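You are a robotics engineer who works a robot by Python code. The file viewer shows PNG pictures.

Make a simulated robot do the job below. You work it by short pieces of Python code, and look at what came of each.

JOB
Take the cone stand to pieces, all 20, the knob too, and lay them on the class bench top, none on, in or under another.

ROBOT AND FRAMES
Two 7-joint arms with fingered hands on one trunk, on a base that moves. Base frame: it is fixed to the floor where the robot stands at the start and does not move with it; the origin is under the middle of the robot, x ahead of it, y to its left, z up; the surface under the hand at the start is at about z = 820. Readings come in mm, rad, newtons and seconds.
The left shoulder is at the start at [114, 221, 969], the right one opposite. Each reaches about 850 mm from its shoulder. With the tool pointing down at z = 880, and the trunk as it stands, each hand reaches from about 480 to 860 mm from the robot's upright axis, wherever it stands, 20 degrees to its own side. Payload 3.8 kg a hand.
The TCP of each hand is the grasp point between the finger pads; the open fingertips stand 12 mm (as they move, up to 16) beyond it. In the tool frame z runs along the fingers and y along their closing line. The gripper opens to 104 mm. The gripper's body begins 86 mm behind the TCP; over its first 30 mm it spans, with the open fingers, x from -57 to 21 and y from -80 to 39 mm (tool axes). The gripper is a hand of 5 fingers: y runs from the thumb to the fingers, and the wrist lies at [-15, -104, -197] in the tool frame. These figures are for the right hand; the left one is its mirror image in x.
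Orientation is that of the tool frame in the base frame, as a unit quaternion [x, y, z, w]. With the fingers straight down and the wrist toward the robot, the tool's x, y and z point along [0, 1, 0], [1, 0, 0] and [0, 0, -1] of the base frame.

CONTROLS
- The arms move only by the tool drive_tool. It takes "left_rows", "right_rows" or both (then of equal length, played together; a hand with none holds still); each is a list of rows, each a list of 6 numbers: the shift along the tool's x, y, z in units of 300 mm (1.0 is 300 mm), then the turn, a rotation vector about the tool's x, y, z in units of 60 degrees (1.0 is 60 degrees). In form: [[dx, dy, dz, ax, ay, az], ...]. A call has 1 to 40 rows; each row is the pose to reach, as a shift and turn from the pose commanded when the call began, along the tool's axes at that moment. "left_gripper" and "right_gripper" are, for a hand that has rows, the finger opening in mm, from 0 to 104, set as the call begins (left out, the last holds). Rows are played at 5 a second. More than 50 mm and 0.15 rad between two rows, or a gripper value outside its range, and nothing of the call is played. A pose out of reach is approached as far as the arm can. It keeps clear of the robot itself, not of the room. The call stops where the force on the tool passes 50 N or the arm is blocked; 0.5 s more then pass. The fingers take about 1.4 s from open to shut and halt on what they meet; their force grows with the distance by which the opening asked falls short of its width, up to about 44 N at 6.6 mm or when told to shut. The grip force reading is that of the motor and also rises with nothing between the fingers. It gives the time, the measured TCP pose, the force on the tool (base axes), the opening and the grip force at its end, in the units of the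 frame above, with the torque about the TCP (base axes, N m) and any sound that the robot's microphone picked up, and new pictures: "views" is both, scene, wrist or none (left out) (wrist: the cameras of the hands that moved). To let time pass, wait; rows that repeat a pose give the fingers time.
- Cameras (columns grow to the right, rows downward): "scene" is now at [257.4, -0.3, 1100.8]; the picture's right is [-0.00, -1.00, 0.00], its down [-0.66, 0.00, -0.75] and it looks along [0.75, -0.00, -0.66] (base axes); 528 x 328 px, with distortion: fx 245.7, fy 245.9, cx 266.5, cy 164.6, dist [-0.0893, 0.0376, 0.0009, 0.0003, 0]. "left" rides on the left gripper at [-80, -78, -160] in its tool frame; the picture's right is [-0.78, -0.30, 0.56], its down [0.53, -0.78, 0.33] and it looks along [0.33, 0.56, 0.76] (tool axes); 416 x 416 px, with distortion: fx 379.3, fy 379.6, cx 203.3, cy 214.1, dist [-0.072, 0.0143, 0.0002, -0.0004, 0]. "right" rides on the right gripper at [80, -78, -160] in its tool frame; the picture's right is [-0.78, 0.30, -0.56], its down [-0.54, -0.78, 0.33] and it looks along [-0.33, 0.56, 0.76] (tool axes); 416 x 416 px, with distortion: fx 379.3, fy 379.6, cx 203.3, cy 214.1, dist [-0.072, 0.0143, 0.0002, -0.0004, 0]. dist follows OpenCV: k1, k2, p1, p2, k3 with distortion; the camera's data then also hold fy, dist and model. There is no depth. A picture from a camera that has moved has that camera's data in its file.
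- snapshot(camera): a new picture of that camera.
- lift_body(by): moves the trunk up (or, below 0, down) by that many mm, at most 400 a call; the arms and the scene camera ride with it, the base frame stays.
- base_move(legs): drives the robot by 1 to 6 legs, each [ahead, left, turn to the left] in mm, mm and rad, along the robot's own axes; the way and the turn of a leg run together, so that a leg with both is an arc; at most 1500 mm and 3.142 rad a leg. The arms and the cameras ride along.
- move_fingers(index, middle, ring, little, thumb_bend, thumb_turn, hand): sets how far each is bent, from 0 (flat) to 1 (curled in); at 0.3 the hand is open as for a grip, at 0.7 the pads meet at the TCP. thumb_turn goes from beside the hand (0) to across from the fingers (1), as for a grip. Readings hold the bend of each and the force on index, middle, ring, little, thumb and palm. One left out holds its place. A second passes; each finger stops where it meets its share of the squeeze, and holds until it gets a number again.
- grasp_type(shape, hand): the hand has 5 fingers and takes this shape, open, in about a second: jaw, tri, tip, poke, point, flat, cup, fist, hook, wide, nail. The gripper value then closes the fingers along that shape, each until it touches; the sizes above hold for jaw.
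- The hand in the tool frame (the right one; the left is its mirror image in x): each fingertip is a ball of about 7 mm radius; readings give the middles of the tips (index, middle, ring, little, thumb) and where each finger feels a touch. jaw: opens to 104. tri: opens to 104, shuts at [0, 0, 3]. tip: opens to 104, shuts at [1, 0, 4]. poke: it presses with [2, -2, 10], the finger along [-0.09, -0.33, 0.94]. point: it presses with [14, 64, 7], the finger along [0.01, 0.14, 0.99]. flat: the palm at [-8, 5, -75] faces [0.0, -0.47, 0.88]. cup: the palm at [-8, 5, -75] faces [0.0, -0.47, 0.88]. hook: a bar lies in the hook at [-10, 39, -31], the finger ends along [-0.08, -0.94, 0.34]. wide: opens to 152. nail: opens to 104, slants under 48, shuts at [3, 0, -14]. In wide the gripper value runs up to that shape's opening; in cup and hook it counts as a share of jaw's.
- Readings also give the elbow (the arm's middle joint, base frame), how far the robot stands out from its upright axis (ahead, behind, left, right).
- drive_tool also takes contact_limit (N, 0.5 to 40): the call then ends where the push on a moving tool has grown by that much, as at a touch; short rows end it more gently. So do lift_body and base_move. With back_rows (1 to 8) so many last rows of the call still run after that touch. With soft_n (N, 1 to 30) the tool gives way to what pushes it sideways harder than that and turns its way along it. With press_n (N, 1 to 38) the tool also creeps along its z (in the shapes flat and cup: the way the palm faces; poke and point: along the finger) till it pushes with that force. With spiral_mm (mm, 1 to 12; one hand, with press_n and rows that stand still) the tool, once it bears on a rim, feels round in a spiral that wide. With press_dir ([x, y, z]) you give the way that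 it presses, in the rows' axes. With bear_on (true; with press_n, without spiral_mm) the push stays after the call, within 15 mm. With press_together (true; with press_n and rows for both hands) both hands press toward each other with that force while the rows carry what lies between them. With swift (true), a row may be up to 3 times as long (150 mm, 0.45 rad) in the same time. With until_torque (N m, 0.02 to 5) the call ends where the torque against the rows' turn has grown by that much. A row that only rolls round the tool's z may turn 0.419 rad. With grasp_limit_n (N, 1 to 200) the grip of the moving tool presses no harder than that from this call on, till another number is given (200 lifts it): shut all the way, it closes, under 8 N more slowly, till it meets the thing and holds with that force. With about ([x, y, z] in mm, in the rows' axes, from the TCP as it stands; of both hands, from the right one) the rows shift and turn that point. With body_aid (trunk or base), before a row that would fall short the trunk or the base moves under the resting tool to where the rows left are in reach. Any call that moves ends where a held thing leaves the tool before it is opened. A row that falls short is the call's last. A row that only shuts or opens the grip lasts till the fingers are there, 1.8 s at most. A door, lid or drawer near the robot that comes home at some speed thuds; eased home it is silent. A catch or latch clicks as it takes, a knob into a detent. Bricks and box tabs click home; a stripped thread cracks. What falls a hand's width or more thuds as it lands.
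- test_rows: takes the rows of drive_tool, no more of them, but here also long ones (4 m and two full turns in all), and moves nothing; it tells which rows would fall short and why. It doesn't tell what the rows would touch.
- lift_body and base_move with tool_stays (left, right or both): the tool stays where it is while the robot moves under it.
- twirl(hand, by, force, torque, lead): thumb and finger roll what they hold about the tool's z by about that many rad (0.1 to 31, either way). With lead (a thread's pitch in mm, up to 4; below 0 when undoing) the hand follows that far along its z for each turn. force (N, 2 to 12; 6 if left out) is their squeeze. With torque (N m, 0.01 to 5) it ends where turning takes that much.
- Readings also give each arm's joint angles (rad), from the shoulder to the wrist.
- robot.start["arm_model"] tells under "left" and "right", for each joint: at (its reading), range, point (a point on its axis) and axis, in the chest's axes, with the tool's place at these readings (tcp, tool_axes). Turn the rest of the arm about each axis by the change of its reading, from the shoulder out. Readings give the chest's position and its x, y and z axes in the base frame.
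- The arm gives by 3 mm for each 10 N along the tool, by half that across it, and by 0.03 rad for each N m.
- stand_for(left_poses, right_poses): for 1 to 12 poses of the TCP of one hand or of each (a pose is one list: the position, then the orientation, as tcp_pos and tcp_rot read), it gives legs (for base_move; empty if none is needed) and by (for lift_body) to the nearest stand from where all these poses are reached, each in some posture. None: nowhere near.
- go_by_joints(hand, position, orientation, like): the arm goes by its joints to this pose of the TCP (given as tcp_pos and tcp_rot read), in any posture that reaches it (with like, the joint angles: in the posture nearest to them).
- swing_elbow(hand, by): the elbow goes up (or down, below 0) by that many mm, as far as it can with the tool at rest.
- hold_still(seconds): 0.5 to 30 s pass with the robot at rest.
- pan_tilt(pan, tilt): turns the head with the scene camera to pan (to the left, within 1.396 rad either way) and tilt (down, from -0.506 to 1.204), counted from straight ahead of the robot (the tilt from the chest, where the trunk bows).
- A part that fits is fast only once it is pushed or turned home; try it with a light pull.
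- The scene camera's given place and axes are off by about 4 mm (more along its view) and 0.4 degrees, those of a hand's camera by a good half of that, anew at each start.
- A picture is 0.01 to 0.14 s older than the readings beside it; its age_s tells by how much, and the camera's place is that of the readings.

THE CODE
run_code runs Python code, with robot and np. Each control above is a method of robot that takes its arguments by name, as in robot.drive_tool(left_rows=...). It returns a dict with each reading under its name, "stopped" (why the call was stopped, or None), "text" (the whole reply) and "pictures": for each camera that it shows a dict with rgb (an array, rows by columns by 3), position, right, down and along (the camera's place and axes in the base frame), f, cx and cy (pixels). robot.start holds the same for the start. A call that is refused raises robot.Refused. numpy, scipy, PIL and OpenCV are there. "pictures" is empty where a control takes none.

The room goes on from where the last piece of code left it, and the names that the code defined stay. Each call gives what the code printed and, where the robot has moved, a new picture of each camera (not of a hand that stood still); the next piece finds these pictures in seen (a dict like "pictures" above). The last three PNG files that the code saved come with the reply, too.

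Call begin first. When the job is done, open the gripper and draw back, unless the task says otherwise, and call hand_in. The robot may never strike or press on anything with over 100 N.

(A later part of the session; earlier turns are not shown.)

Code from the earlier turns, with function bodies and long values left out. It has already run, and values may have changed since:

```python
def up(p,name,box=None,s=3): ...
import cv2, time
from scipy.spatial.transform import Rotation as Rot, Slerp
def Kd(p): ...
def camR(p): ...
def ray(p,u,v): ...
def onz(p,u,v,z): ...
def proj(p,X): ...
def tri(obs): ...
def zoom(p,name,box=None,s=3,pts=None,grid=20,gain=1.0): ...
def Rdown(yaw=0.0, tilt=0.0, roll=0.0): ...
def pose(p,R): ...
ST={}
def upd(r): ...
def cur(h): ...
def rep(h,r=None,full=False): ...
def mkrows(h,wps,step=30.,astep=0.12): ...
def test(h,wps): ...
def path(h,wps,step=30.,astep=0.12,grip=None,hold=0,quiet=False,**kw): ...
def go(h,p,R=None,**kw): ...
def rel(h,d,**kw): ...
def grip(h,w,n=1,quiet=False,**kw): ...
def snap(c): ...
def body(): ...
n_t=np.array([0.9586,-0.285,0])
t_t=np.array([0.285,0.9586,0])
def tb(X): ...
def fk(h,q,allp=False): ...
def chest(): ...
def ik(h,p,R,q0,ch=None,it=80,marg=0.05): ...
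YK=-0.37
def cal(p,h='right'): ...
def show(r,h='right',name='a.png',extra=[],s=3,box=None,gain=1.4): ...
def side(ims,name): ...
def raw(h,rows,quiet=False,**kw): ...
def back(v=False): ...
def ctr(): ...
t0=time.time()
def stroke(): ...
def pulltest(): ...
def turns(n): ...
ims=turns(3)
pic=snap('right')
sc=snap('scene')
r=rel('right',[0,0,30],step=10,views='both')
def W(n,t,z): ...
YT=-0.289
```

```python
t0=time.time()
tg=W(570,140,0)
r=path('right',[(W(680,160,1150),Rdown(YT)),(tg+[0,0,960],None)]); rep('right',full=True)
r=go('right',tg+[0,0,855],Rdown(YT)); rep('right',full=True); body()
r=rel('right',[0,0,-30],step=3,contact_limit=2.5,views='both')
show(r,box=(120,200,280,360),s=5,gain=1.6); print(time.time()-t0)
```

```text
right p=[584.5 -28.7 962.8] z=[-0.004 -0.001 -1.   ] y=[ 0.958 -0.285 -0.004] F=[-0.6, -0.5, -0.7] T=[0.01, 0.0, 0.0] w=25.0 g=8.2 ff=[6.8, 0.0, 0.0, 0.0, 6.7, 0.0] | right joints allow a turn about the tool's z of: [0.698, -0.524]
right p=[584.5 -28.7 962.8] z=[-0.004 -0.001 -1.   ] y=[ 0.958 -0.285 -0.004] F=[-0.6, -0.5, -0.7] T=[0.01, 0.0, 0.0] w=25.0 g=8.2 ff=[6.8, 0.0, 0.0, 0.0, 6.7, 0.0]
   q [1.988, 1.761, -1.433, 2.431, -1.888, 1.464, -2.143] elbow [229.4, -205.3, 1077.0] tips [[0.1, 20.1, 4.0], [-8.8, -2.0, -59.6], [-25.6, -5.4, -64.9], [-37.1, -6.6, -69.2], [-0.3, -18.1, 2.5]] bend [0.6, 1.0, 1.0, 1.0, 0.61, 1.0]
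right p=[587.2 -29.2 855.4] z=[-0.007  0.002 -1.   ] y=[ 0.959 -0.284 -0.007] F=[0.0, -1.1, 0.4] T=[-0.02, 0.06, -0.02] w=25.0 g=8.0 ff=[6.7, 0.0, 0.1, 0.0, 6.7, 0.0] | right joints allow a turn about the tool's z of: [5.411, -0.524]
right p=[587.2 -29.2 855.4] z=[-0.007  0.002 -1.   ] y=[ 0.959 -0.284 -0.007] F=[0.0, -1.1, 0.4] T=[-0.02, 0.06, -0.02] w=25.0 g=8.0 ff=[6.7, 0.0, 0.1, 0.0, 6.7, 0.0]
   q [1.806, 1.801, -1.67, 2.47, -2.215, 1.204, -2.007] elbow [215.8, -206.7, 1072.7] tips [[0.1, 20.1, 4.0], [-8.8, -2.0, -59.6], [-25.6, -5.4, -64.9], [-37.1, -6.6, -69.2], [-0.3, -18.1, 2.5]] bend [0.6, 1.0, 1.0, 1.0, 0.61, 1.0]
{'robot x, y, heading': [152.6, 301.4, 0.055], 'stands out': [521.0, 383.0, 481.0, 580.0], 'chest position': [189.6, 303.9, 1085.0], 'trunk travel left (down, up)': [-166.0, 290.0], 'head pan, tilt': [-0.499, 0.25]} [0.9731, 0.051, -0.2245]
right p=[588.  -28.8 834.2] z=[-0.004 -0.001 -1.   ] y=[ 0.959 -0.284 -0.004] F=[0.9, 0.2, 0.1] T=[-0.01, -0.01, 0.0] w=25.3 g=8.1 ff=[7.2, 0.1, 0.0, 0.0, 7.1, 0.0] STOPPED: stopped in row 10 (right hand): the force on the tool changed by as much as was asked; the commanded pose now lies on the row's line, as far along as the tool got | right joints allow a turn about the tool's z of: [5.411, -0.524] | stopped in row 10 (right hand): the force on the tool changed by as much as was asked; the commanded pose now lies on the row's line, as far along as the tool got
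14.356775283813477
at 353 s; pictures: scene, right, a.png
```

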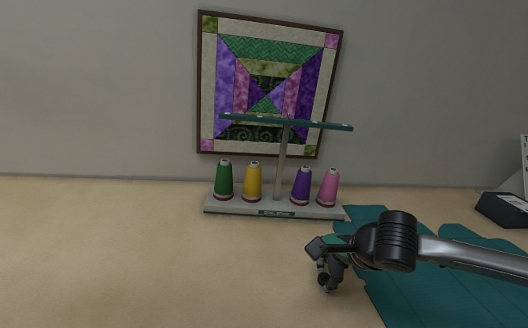

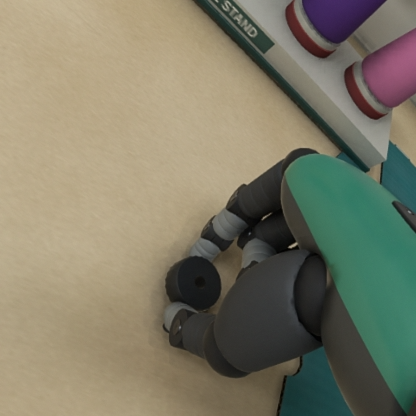

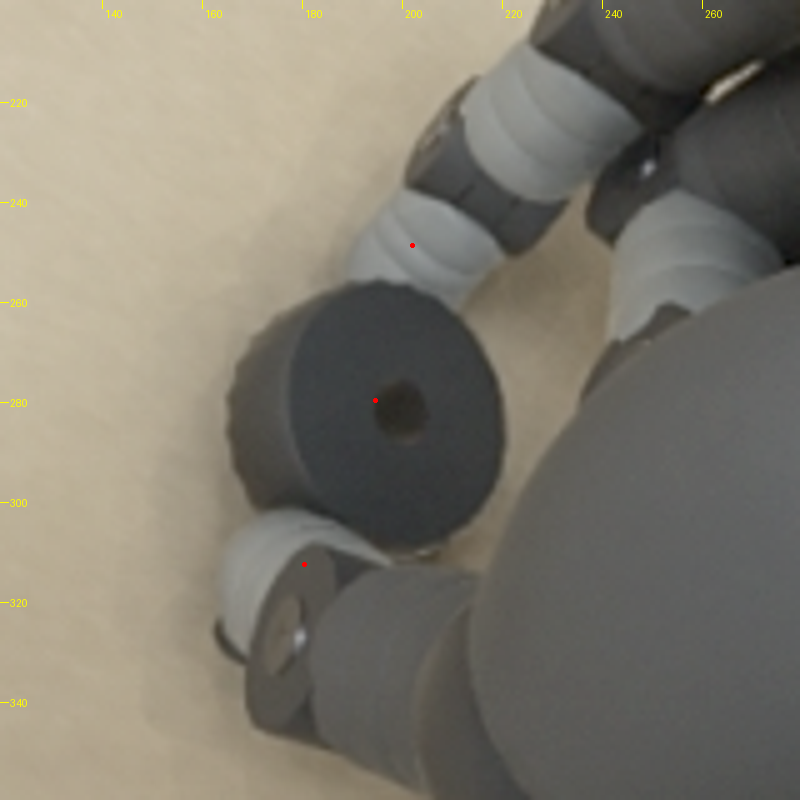

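```python
def rep(h,r=None,full=False):
    p,R=cur(h)
    s=f"{h} p={np.round(p,1)} tb={tb(p)[:2]} z={np.round(R[:,2],3)} yaw={np.arctan2(R[1,1],R[0,1]):.3f} F={ST[h+'_contact_force']} w={ST[h+'_width']} g={ST[h+'_grasp_force']} ff={ST[h+'_finger forces']}"
    if r is not None:
        if r.get('stopped'): s+=' STOPPED: '+str(r['stopped'])[:110]
        known=('left_','right_','time_s','trunk travel','robot x','stands out','chest ','head pan','stopped in','right joints allow','left joints allow')
        ex=[l for l in r['text'].split('\n') if not l.startswith(known)]
        if ex: s+=' | '+' | '.join(ex)
    print(s)
    if full: print('   q',ST[h+'_joint angles'],'elbow',ST[h+'_elbow'],'T',ST[h+'_wrist_torque'],'tips',ST[h+'_fingertips'],'touch',ST.get(h+'_touch'))
grip('right',45)
r=rel('right',[0,0,60],step=15,views='wrist'); zoom(r['pictures']['right'],'a.png',s=2)
r=path('right',[(W(650,170,1000),Rdown(YK)),(W(700,190,1160),None)])
r=upd(robot.grasp_type(shape='jaw',hand='right'))
r=go('right',[862,-54,1160],Rdown(YK),grip=55,views='both'); rep('right',full=True)
Rb=r['pictures']['right']; show(r,name='b.png')
```

```text
right p=[587.8 -30.6 833. ] tb=[572. 138.] z=[-0.004 -0.001 -1.   ] yaw=-0.288 F=[0.4, -0.4, 0.7] w=45.6 g=0.0 ff=[0.1, 0.0, 0.0, 0.0, 0.0, 0.0]
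right p=[586.6 -29.3 891.9] tb=[571. 139.] z=[-0.004 -0.001 -1.   ] yaw=-0.288 F=[-0.4, -0.1, 0.0] w=45.6 g=0.0 ff=[0.0, 0.0, 0.1, 0.0, 0.0, 0.1]
right p=[ 726.9  -19.7 1163.6] tb=[702. 188.] z=[ 0.002  0.001 -1.   ] yaw=-0.373 F=[0.7, 0.4, -0.2] w=45.6 g=0.0 ff=[0.1, 0.0, 0.0, 0.1, 0.2, 0.1]
right p=[ 861.7  -51.7 1158.1] tb=[841. 196.] z=[-0.004 -0.001 -1.   ] yaw=-0.368 F=[-0.8, -0.2, -0.4] w=55.8 g=0.1 ff=[0.1, 0.0, 0.1, 0.0, 0.1, 0.0]
right p=[ 861.7  -51.7 1158.1] tb=[841. 196.] z=[-0.004 -0.001 -1.   ] yaw=-0.368 F=[-0.8, -0.2, -0.4] w=55.8 g=0.1 ff=[0.1, 0.0, 0.1, 0.0, 0.1, 0.0]
   q [2.175, 0.627, -1.316, 0.757, -2.028, 1.56, -2.679] elbow [477.5, -49.7, 1182.8] T [0.01, -0.02, -0.02] tips [[5.7, 34.1, 3.1], [-10.9, 34.2, 3.7], [-28.6, 35.1, 0.7], [-43.6, 36.6, -11.2], [-0.1, -36.4, 2.9]] touch [[0.2, 14.4, 4.0], None, None, None, [1.9, -13.0, 2.7]]
at 361 s; pictures: scene, right, a.png, b.png
```

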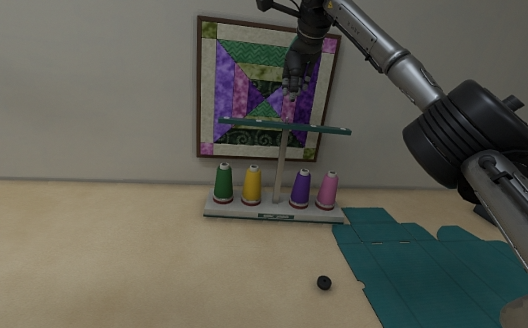

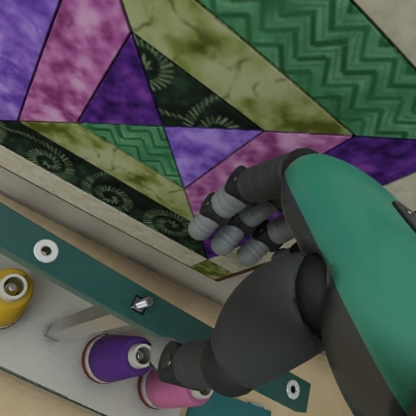

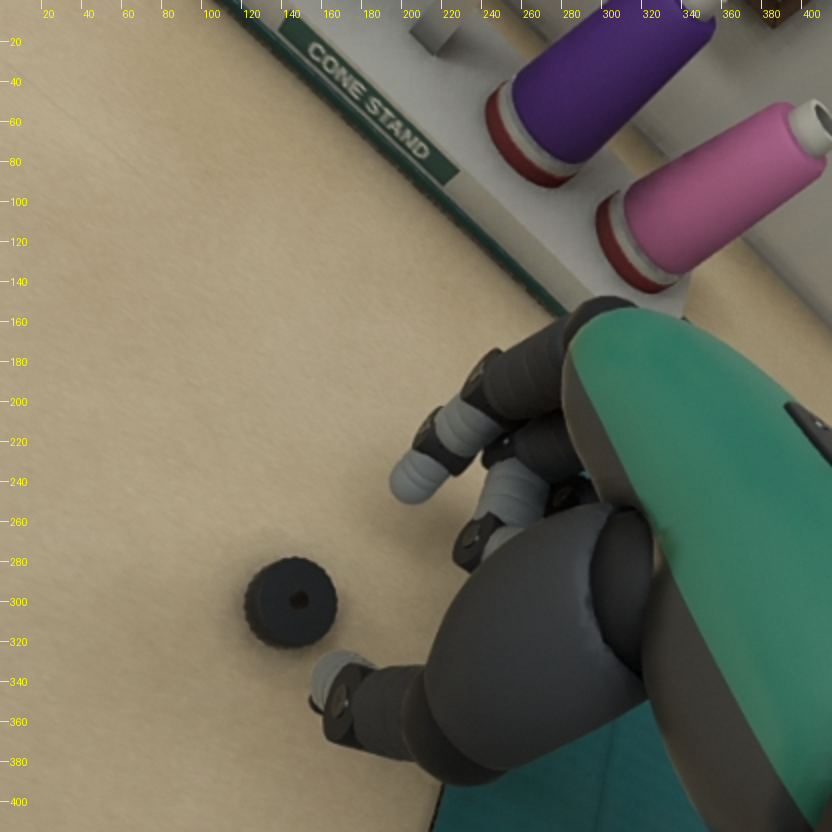

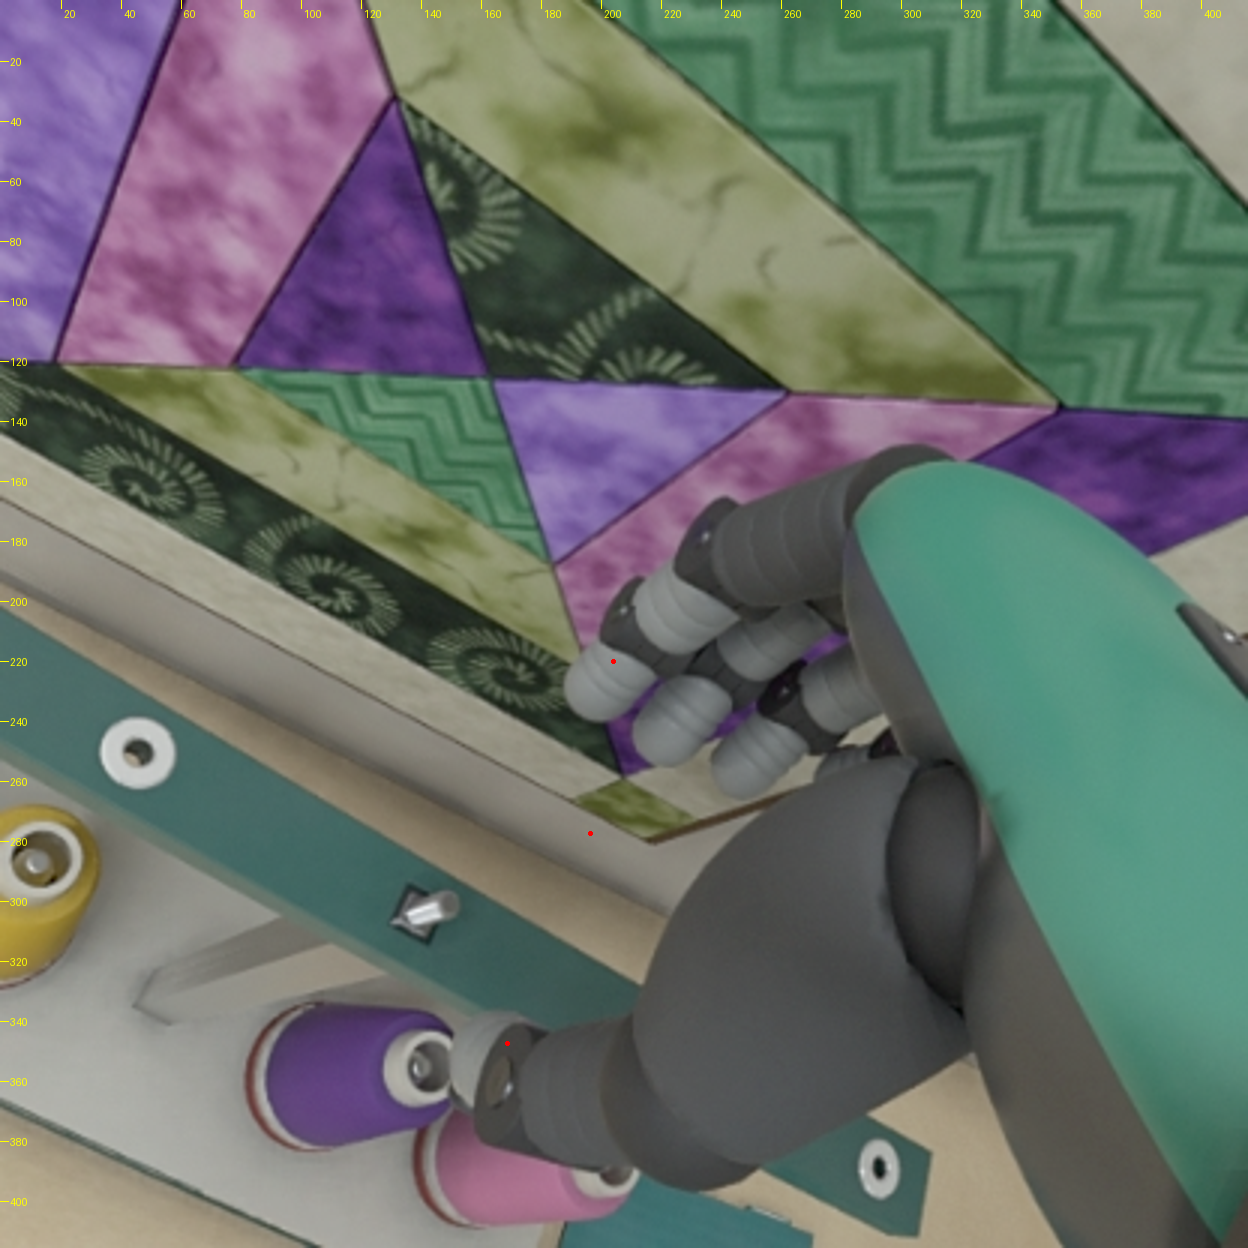

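```python
_upd=upd
def upd(r):
    if 'time_s' in r:
        for h in('left','right'): ST[h+'_touch']=None
    return _upd(r)
e2=onz(cal(Rb),45.3,250.3,1083.3); e4=onz(cal(Rb),292.7,389,1083.3); print(e2,e4,np.linalg.norm(e2-e4), onz(cal(Rb),138.5,304,1082))
d=(e2-e4)/np.linalg.norm(e2-e4); yb=np.arctan2(d[1],d[0])-np.pi/2; print(yb)
Bc=onz(cal(Rb),138.5,304,1082)
r=go('right',[*(Bc+2*d)[:2],1105],Rdown(yb),step=20)
r=go('right',[*(Bc+2*d)[:2],1080.5],Rdown(yb),step=6,contact_limit=4,views='wrist')
show(r,box=(100,180,300,380),s=4)
r=grip('right',0,n=2,grasp_limit_n=14,views='both'); rep('right',full=True)
show(r,name='b.png',box=(100,180,300,380),s=4)
```

```text
[ 884.936    8.744 1083.3  ] [ 805.075 -191.574 1083.3  ] 215.6503028631245 [ 859.726  -55.196 1082.   ]
-0.3793582082245377
right p=[ 857.9  -53.6 1103. ] tb=[838. 193.] z=[ 0.004  0.005 -1.   ] yaw=-0.375 F=[-0.3, -0.2, 0.2] w=55.5 g=0.0 ff=[0.0, 0.0, 0.0, 0.2, 0.1, 0.1]
right p=[ 860.2  -53.1 1081.7] tb=[840. 194.] z=[-0.001 -0.003 -1.   ] yaw=-0.377 F=[-0.8, 0.2, -0.2] w=55.5 g=0.0 ff=[0.1, 0.0, 0.0, 0.1, 0.0, 0.0]
right p=[ 862.2  -53.1 1082.3] tb=[842. 195.] z=[-0.002 -0.001 -1.   ] yaw=-0.377 F=[2.2, -0.9, 0.1] w=18.1 g=14.3 ff=[7.2, 5.5, 0.7, 0.1, 11.2, 0.1]
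right p=[ 862.2  -53.1 1082.3] tb=[842. 195.] z=[-0.002 -0.001 -1.   ] yaw=-0.377 F=[2.2, -0.9, 0.1] w=18.1 g=14.3 ff=[7.2, 5.5, 0.7, 0.1, 11.2, 0.1]
   q [2.025, 0.794, -1.328, 1.045, -2.028, 1.487, -2.527] elbow [464.1, -90.7, 1145.7] T [-0.05, -0.05, 0.0] tips [[4.4, 17.8, 3.9], [-11.7, 16.7, 3.8], [-27.5, 17.5, -1.0], [-42.9, 13.2, -12.2], [1.1, -16.7, 3.3]] touch [[5.6, 13.5, 4.0], [-11.4, 12.0, 3.7], [-27.0, 11.8, -1.4], None, [0.1, -11.2, 3.1]]
at 366 s; pictures: scene, right, a.png, b.png
```

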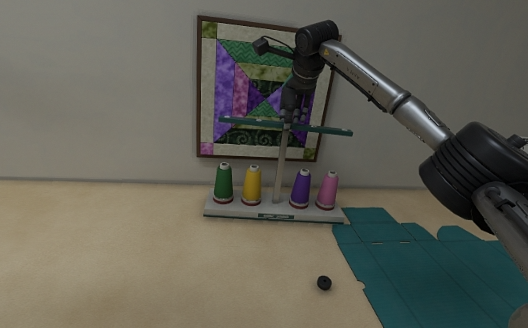

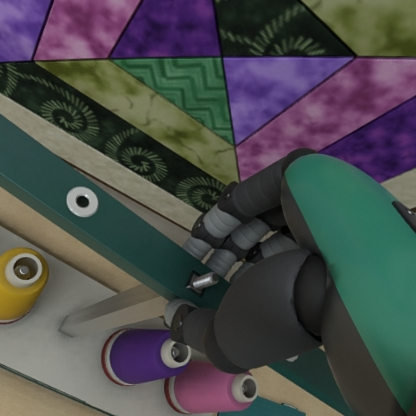

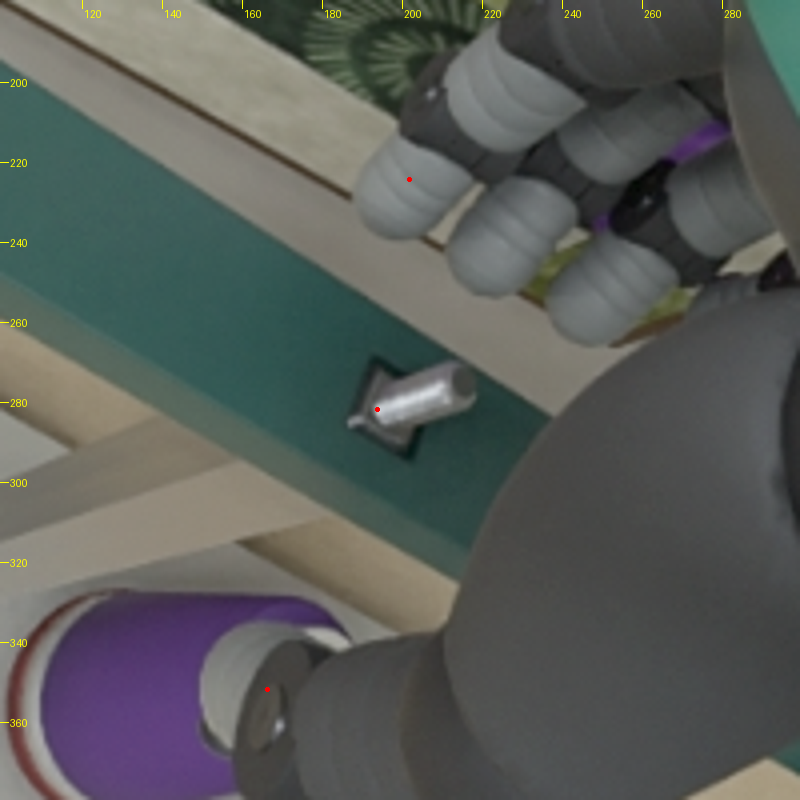

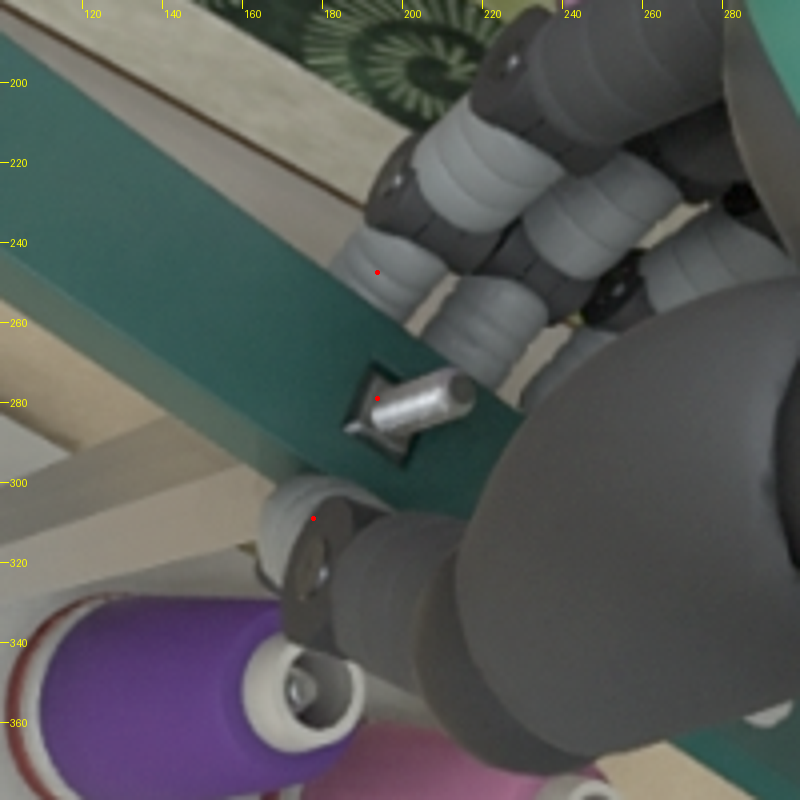

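```python
r=rel('right',[0,0,8],step=2,contact_limit=6,hold=2); print(ST['right_mean force'])
if not r['stopped']:
    r=rel('right',[0,0,10],step=3,contact_limit=5,hold=2,views='both'); print(ST['right_mean force'])
    show(r,box=(100,180,300,380),s=4)
    zoom(r['pictures']['scene'],'b.png',box=(195,80,365,230),s=6,gain=1.4)
```

```text
right p=[ 862.   -53.3 1089.6] tb=[842. 195.] z=[-0.002 -0.001 -1.   ] yaw=-0.383 F=[0.0, -1.1, -1.1] w=17.8 g=14.4 ff=[6.9, 5.1, 0.6, 0.0, 11.6, 0.0]
[0.91, -1.14, -2.15]
right p=[ 861.4  -54.1 1100.2] tb=[841. 194.] z=[-0.002 -0.001 -1.   ] yaw=-0.383 F=[0.1, -0.3, -1.5] w=18.3 g=14.1 ff=[7.8, 5.1, 0.5, 0.1, 13.2, 0.0]
[-0.29, -0.21, -0.9]
at 369 s; pictures: scene, right, a.png, b.png
```

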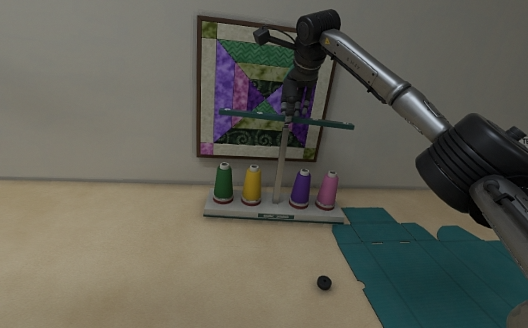

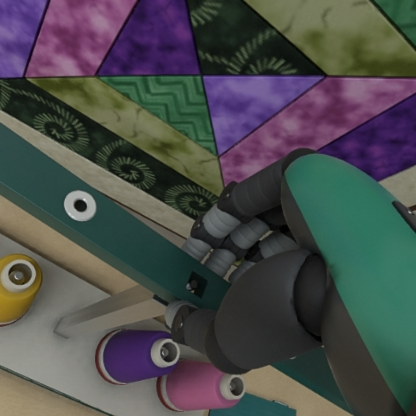

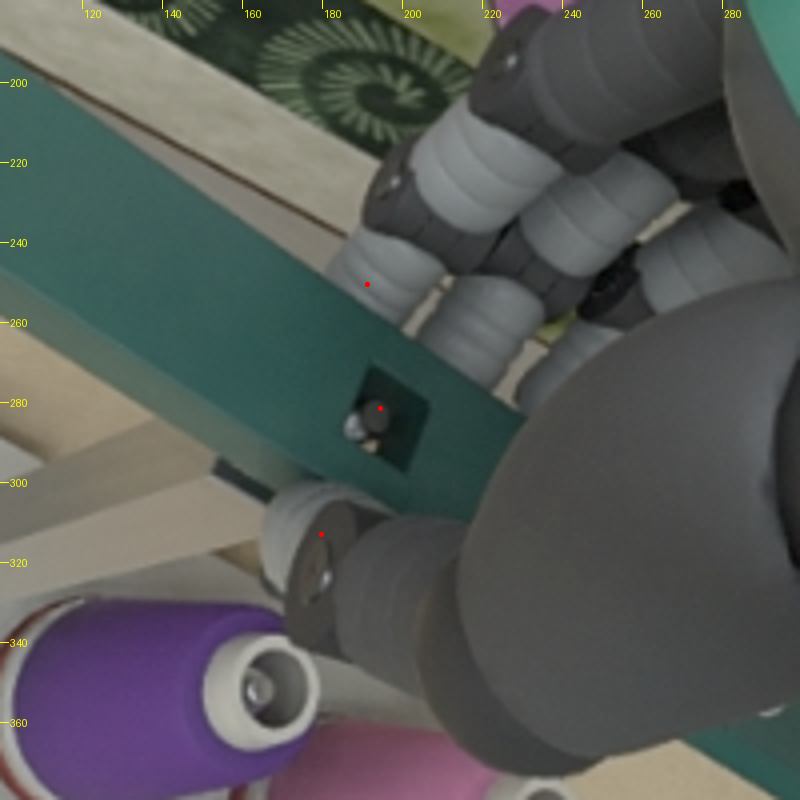

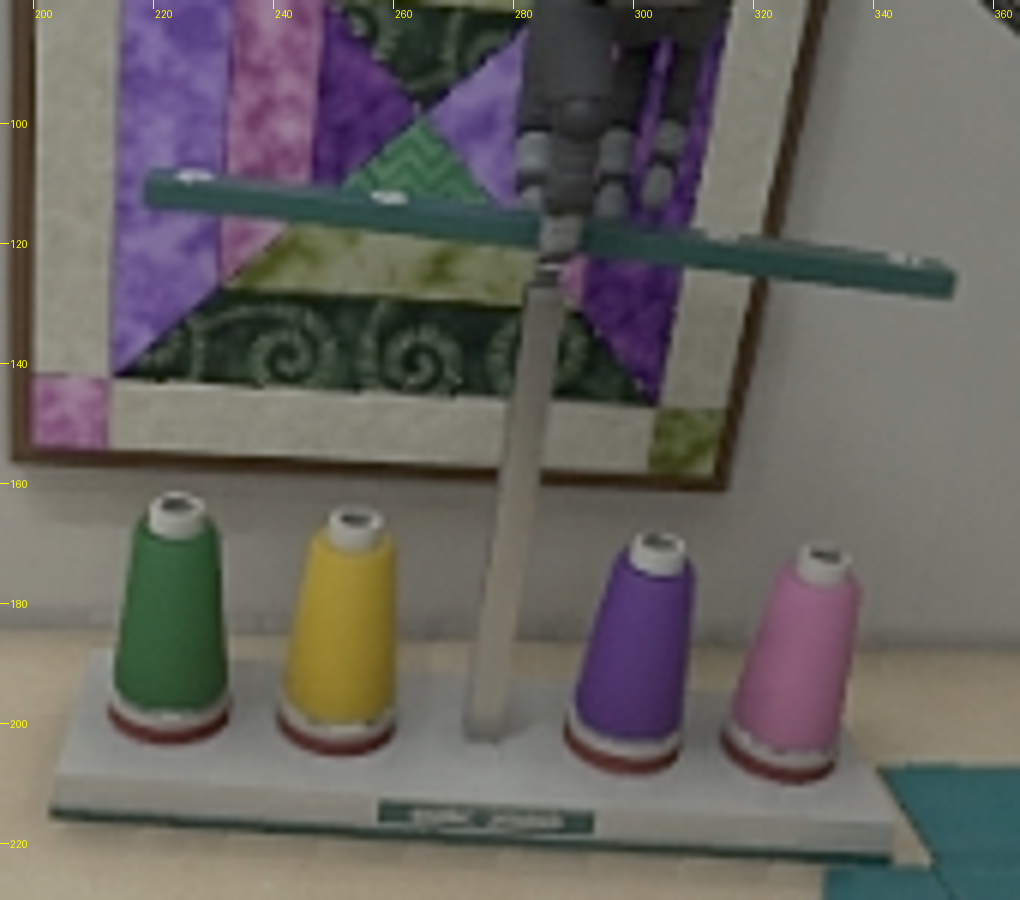

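```python
r=rel('right',[0,0,25],step=5,contact_limit=5)
r=rel('right',[0,0,15],step=15)
r=go('right',W(720,200,1140),Rdown(YT-0.05),step=20)
def baseto(n,t,hd,**kw):
    x,y,h=ST['robot x, y, heading']; d=W(n,t,0)[:2]-[x,y]
    a=np.cos(h)*d[0]+np.sin(h)*d[1]; l=-np.sin(h)*d[0]+np.cos(h)*d[1]
    legs=[]
    if np.hypot(a,l)>3: legs.append([float(a),float(l),0.])
    if abs(hd-h)>0.02: legs.append([0.,0.,float(hd-h)])
    if not legs: return None
    r=upd(robot.base_move(legs=legs,**kw)); x,y,h=ST['robot x, y, heading']
    print('base',tb(np.array([x,y,0]))[:2],h,r['stopped']); return r
r=baseto(55,900,0.055); rep('right',r)
r=upd(robot.lift_body(by=-70)); rep('right',r); body()
tg=W(880,770,0)
print(test('right',[(tg+[0,0,950],Rdown(YT)),(tg+[0,0,830],None)])['text'].split('\n')[0])
r=upd(robot.pan_tilt(pan=-0.5,tilt=0.3))
```

```text
right p=[ 863.1  -52.5 1124.9] tb=[842. 196.] z=[-0.002 -0.001 -1.   ] yaw=-0.383 F=[-1.4, 0.0, -1.1] w=18.1 g=14.2 ff=[7.1, 4.8, 0.4, 0.0, 12.3, 0.1]
right p=[ 862.5  -51.  1139.6] tb=[841. 197.] z=[-0.002 -0.001 -1.   ] yaw=-0.383 F=[-0.7, 0.5, -0.9] w=18.1 g=14.0 ff=[7.2, 4.8, 0.4, 0.1, 12.3, 0.0]
right p=[ 745.8  -17.9 1140.4] tb=[720. 195.] z=[ 0.002 -0.003 -1.   ] yaw=-0.341 F=[0.2, 0.8, -0.8] w=18.1 g=14.3 ff=[7.1, 4.6, 1.0, 0.1, 12.8, 0.0]
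base [ 51. 918.] 0.055 None
right p=[ 905.6  548.2 1141.4] tb=[712. 784.] z=[-0.002 -0.001 -1.   ] yaw=-0.334 F=[0.2, -1.0, -1.5] w=18.3 g=13.9 ff=[7.4, 4.7, 0.9, 0.1, 12.9, 0.1]
right p=[ 903.7  548.7 1071.7] tb=[710. 784.] z=[ 0.003 -0.    -1.   ] yaw=-0.333 F=[-1.0, 0.1, -2.4] w=18.4 g=14.0 ff=[6.9, 5.0, 1.0, 0.0, 13.0, 0.0]
{'robot x, y, heading': [310.8, 865.2, 0.055], 'stands out': [620.0, 369.0, 489.0, 533.0], 'chest position': [375.4, 866.4, 1012.5], 'trunk travel left (down, up)': [-98.0, 358.0], 'head pan, tilt': [-0.499, 0.25]} [0.9441, 0.0568, -0.3249]
every row is in reach
at 379 s; pictures: scene, right, left
```

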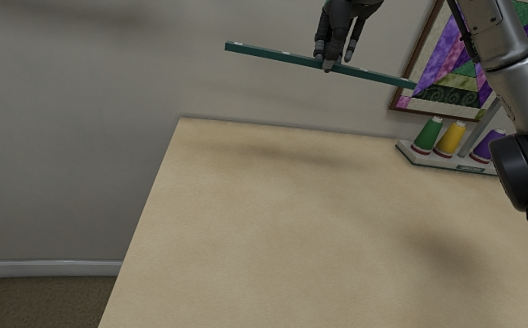

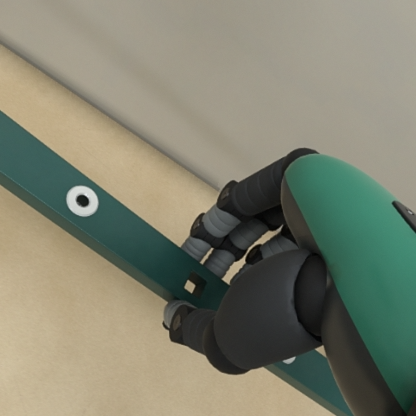

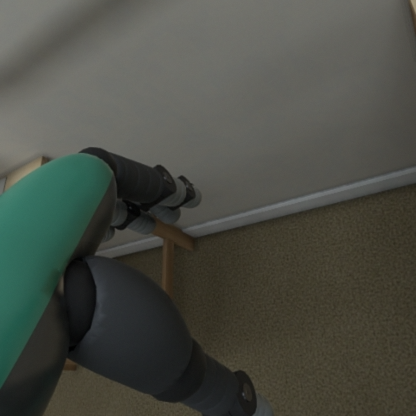

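```python
sc=seen['scene']; print(tb(onz(sc,181,117,819)),tb(onz(sc,99,327,819)))
tg=W(865,810,0)
r=path('right',[(tg+[0,0,950],Rdown(YT+0.04)),(tg+[0,0,865],None)],step=25,views='scene')
r=rel('right',[0,0,-42],step=3,contact_limit=4,views='both')
show(r,s=2)
zoom(r['pictures']['scene'],'b.png',box=(170,60,430,200),s=4.5,gain=1.3)
```

```text
[ 981. 1071.  819.] [ 417. 1076.  819.]
right p=[1057.6  527.8  866.3] tb=[863. 807.] z=[-0.003 -0.002 -1.   ] yaw=-0.251 F=[0.1, 0.2, -0.9] w=18.4 g=14.2 ff=[6.5, 4.9, 1.1, 0.0, 12.7, 0.0]
right p=[1061.1  528.4  831.9] tb=[867. 809.] z=[-0.003 -0.002 -1.   ] yaw=-0.251 F=[-0.9, 0.1, -1.4] w=18.7 g=14.3 ff=[6.5, 5.1, 1.4, 0.0, 12.7, 0.0] STOPPED: stopped in row 14 (right hand): the force on the tool changed by as much as was asked; the commanded pose now
at 385 s; pictures: scene, right, a.png, b.png
```

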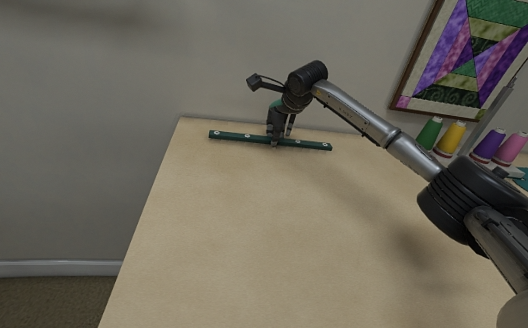

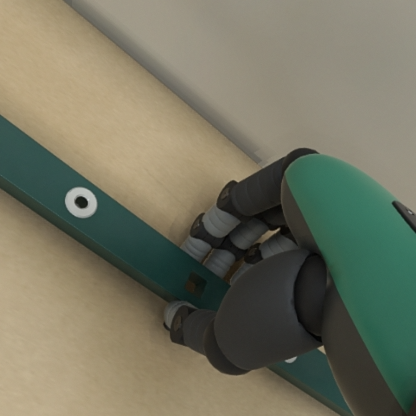

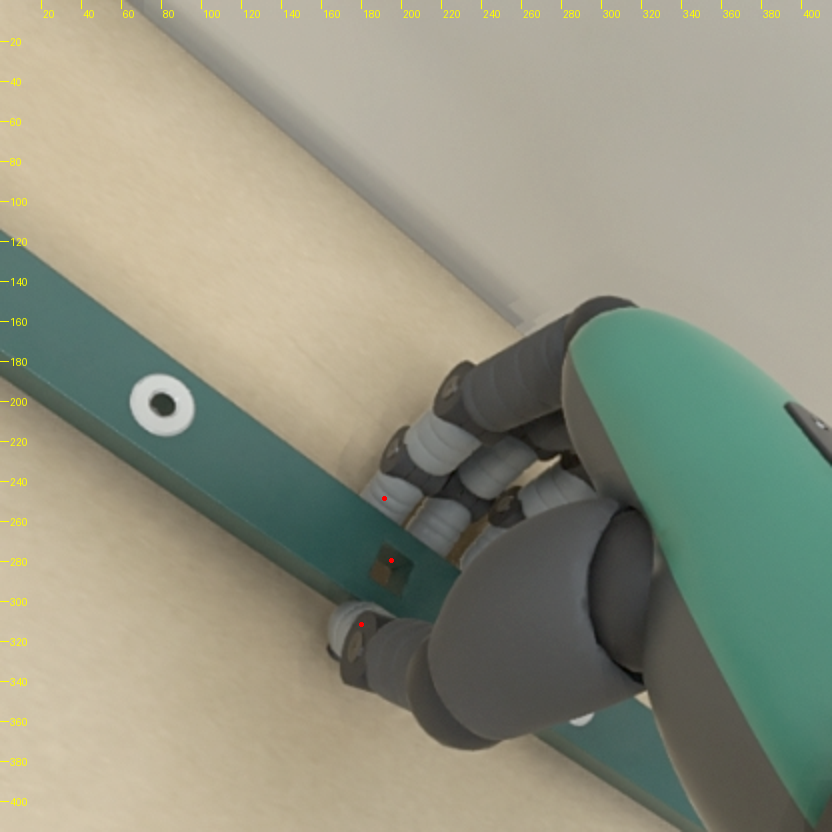

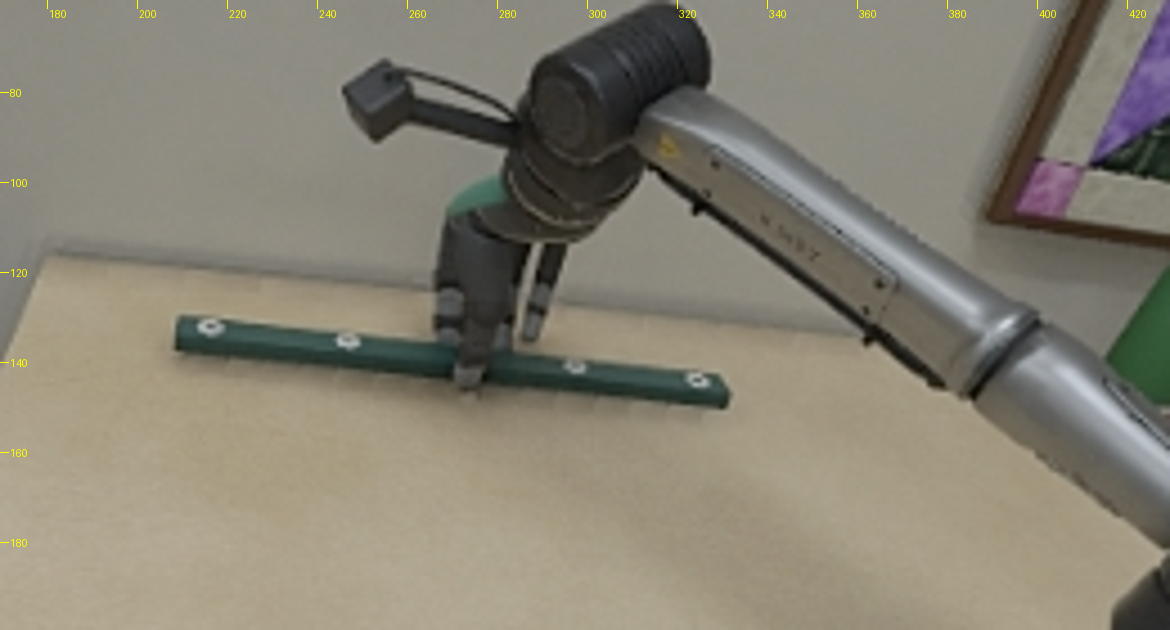

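```python
grip('right',50)
r=rel('right',[0,0,50],step=12,views='wrist'); zoom(r['pictures']['right'],'a.png',s=2)
r=go('right',W(620,800,1050),Rdown(YT))
r=baseto(58,380,0.055); body()
def Rside(yaw,pitch=0.,h='right'):
    z=np.array([np.cos(yaw)*np.cos(pitch),np.sin(yaw)*np.cos(pitch),-np.sin(pitch)])
    x=np.array([np.cos(yaw)*np.sin(pitch),np.sin(yaw)*np.sin(pitch),np.cos(pitch)])*(1 if h=='right' else -1)
    return np.array([x,np.cross(z,x),z]).T
YS=-0.38; n_s=np.array([np.cos(YS),np.sin(YS),0]); t_s=np.array([-np.sin(YS),np.cos(YS),0])
M=np.array([861,-54,1000.])
print(test('right',[(M-110*n_s,Rside(YS)),(M,None),(M+[0,0,60],None)])['text'])
rep('right',full=True)
```

```text
right p=[1060.7  528.1  831.7] tb=[866. 809.] z=[-0.    -0.003 -1.   ] yaw=-0.251 F=[0.5, -0.7, 0.4] w=50.8 g=0.0 ff=[0.0, 0.3, 0.1, 0.0, 0.4, 0.0]
right p=[1060.   528.3  881.7] tb=[866. 809.] z=[-0.002 -0.001 -1.   ] yaw=-0.251 F=[0.5, 0.3, 0.1] w=49.7 g=0.1 ff=[0.0, 0.0, 0.0, 0.0, 0.0, 0.0]
right p=[ 821.2  590.7 1049.4] tb=[619. 800.] z=[ 0.006  0.002 -1.   ] yaw=-0.294 F=[0.0, 0.2, 0.2] w=49.6 g=0.1 ff=[0.0, 0.0, 0.0, 0.1, 0.0, 0.0]
base [ 54. 385.] 0.05 None
{'robot x, y, heading': [161.4, 353.9, 0.05], 'stands out': [552.0, 392.0, 489.0, 556.0], 'chest position': [229.6, 362.8, 1011.3], 'trunk travel left (down, up)': [-98.0, 359.0], 'head pan, tilt': [-0.499, 0.302]} [0.943, 0.0504, -0.329]
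every row is in reach
right fingertips at the last pose, as now bent (base frame): [[852.0, -86.0, 1066.0], [852.0, -86.0, 1049.0], [849.0, -84.0, 1032.0], [837.0, -82.0, 1017.0], [876.0, -25.0, 1060.0]]
right p=[ 670.9   82.7 1049. ] tb=[620. 270.] z=[ 0.002  0.001 -1.   ] yaw=-0.297 F=[-0.2, 0.8, -0.2] w=49.6 g=0.1 ff=[0.1, 0.0, 0.0, 0.0, 0.0, 0.1]
   q [2.075, 1.182, -0.949, 2.018, -1.796, 1.965, -2.129] elbow [418.4, -110.6, 1040.0] T [0.01, 0.0, 0.02] tips [[6.3, 32.3, 4.1], [-11.1, 31.8, 3.8], [-28.4, 31.9, 0.0], [-42.2, 34.8, -11.9], [-0.7, -32.3, 2.8]] touch None
at 394 s; pictures: scene, right, left, a.png
```

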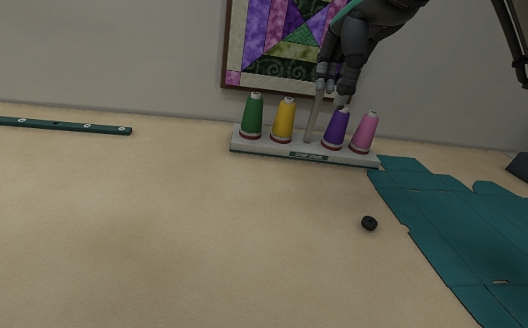

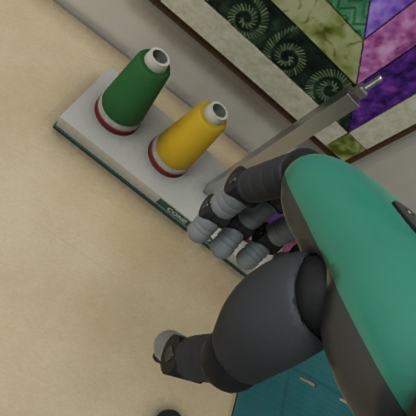

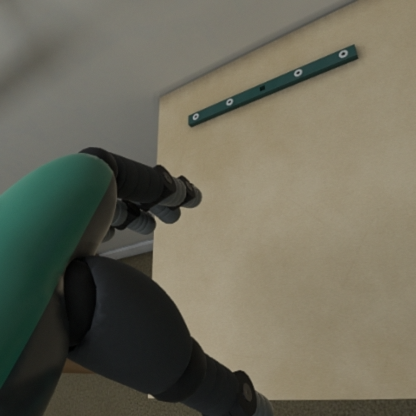

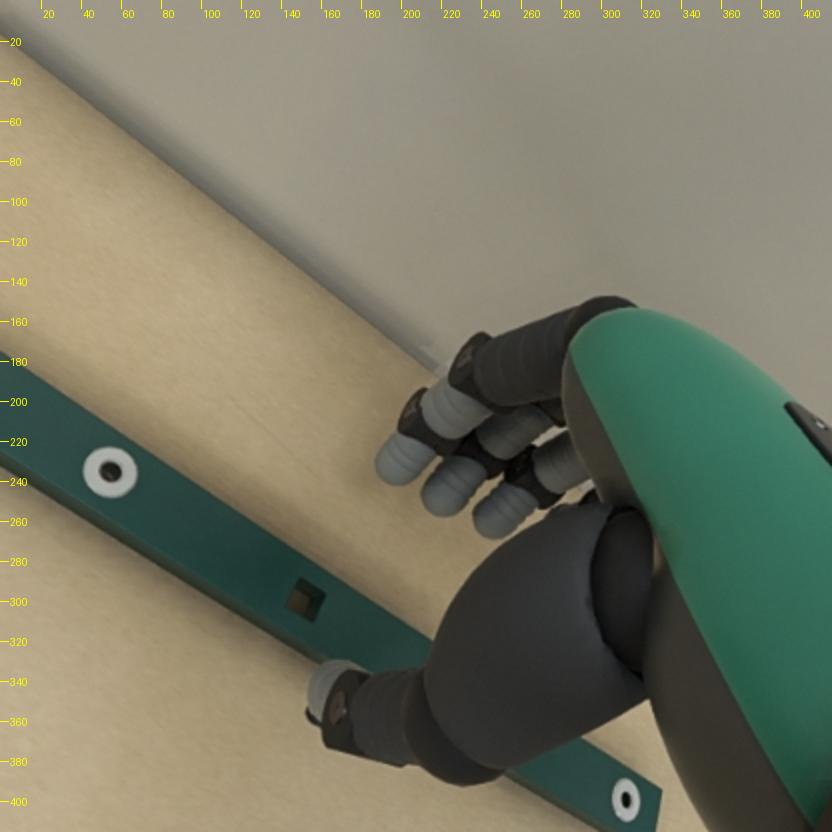

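```python
p,R=cur('right'); Rm=Slerp([0,1],Rot.from_matrix([R,Rside(YS)]))(0.5).as_matrix()
r=go('right',M-150*n_s+[0,0,40],Rm); rep('right',full=True)
r=go('right',M-90*n_s+[0,0,5],Rside(YS),views='both',grip=44); rep('right',full=True)
Ma=r['pictures']['right']
show(r,extra=[M,M+[0,0,70],M+[0,0,98],M+[0,0,-158]])
```

```text
right p=[ 721.1    0.5 1040.7] tb=[691. 206.] z=[ 0.749  0.083 -0.657] yaw=-1.127 F=[-0.1, 0.5, -0.6] w=49.6 g=0.2 ff=[0.0, 0.0, 0.1, 0.0, 0.1, 0.1]
right p=[ 721.1    0.5 1040.7] tb=[691. 206.] z=[ 0.749  0.083 -0.657] yaw=-1.127 F=[-0.1, 0.5, -0.6] w=49.6 g=0.2 ff=[0.0, 0.0, 0.1, 0.0, 0.1, 0.1]
   q [1.813, 1.646, -1.011, 2.388, -2.409, 1.457, -1.161] elbow [297.9, -150.0, 1014.4] T [-0.02, 0.03, 0.01] tips [[6.3, 32.3, 4.1], [-11.1, 31.8, 3.8], [-28.4, 31.9, 0.0], [-42.2, 34.8, -11.9], [-0.7, -32.3, 2.8]] touch None
right p=[ 777.1  -20.4 1003.2] tb=[751. 202.] z=[ 0.929 -0.371 -0.   ] yaw=-1.951 F=[0.0, -0.1, -0.1] w=44.6 g=0.1 ff=[0.0, 0.0, 0.0, 0.0, 0.1, 0.0]
right p=[ 777.1  -20.4 1003.2] tb=[751. 202.] z=[ 0.929 -0.371 -0.   ] yaw=-1.951 F=[0.0, -0.1, -0.1] w=44.6 g=0.1 ff=[0.0, 0.0, 0.0, 0.0, 0.1, 0.0]
   q [-0.272, 2.339, 0.417, 2.131, -2.548, 1.855, 0.593] elbow [433.7, -53.1, 1157.4] T [-0.02, 0.0, -0.01] tips [[6.7, 29.8, 3.9], [-11.1, 29.0, 3.7], [-27.6, 29.6, -0.4], [-42.9, 31.1, -11.5], [-0.8, -29.9, 3.1]] touch None
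at 400 s; pictures: scene, right, a.png
```

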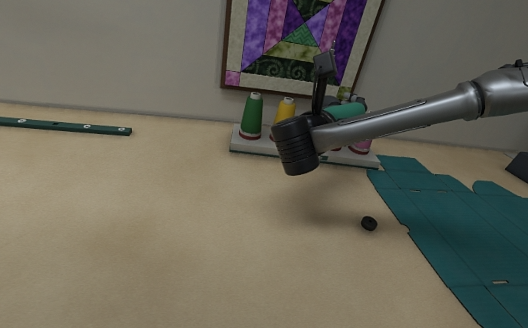

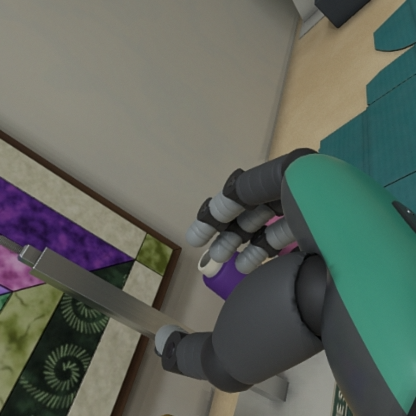

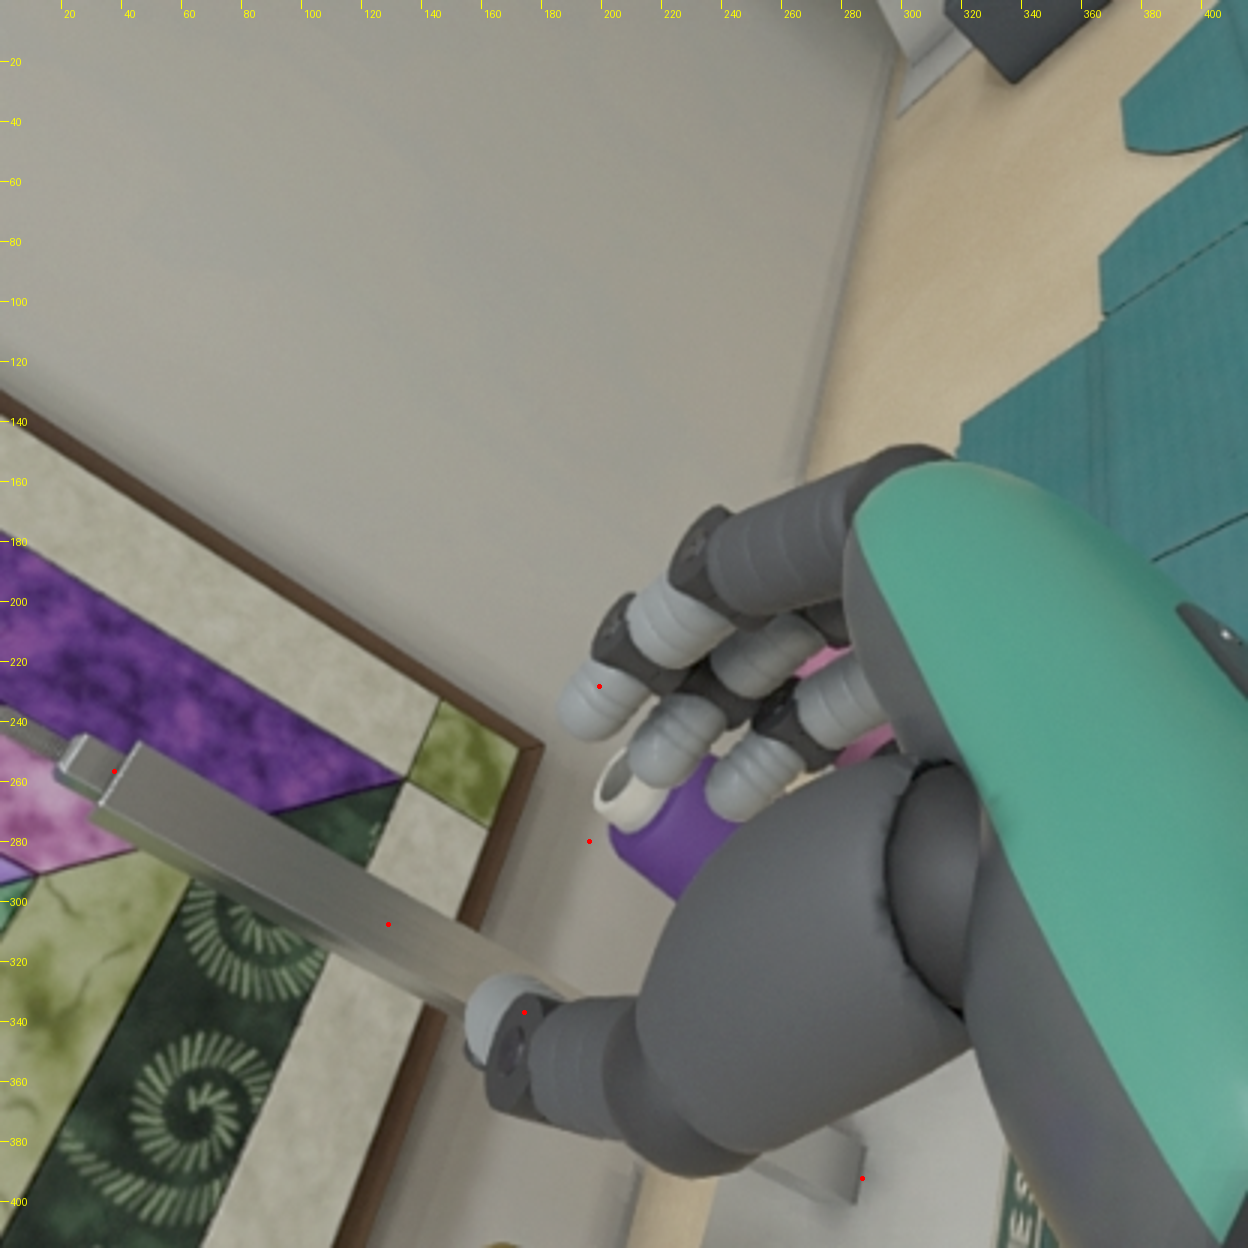

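```python
r=go('right',M-30*n_s+1*t_s,Rside(YS),step=15,contact_limit=4)
r=go('right',M-1*n_s+1*t_s,Rside(YS),step=6,contact_limit=3,views='wrist'); show(r,name='a.png',s=2,extra=[M])
if not r['stopped']:
    r=grip('right',0,n=2,grasp_limit_n=25,views='both'); rep('right',full=True); show(r,name='b.png',s=2)
```

```text
right p=[ 833.3  -40.6 1000.4] tb=[810. 199.] z=[ 0.929 -0.371  0.001] yaw=-1.951 F=[-0.4, 0.1, -0.7] w=44.6 g=0.1 ff=[0.1, 0.0, 0.0, 0.0, 0.0, 0.0]
right p=[862.8 -54.6 998.6] tb=[843. 194.] z=[ 0.929 -0.371  0.001] yaw=-1.951 F=[0.6, 0.7, -0.9] w=44.6 g=0.0 ff=[0.0, 0.0, 0.0, 0.0, 0.0, 0.0]
right p=[860.6 -54.9 998.6] tb=[841. 193.] z=[ 0.928 -0.373 -0.003] yaw=-1.953 F=[-2.0, -1.8, 0.3] w=9.0 g=25.1 ff=[15.9, 6.2, 4.0, 0.5, 23.5, 0.0]
right p=[860.6 -54.9 998.6] tb=[841. 193.] z=[ 0.928 -0.373 -0.003] yaw=-1.953 F=[-2.0, -1.8, 0.3] w=9.0 g=25.1 ff=[15.9, 6.2, 4.0, 0.5, 23.5, 0.0]
   q [-0.44, 2.431, 0.447, 1.77, -2.552, 1.63, 0.552] elbow [469.7, -29.1, 1147.3] T [-0.01, 0.01, -0.04] tips [[9.8, 11.0, 3.9], [-11.5, 11.7, 4.4], [-27.5, 11.8, 0.2], [-41.9, 8.5, -12.2], [1.8, -13.0, 3.3]] touch [[10.1, 7.2, 3.9], [-10.6, 7.0, 3.8], [-26.9, 6.8, -0.5], [-42.9, 7.7, -7.6], [1.8, -9.5, 2.8]]
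at 407 s; pictures: scene, right, a.png, b.png
```

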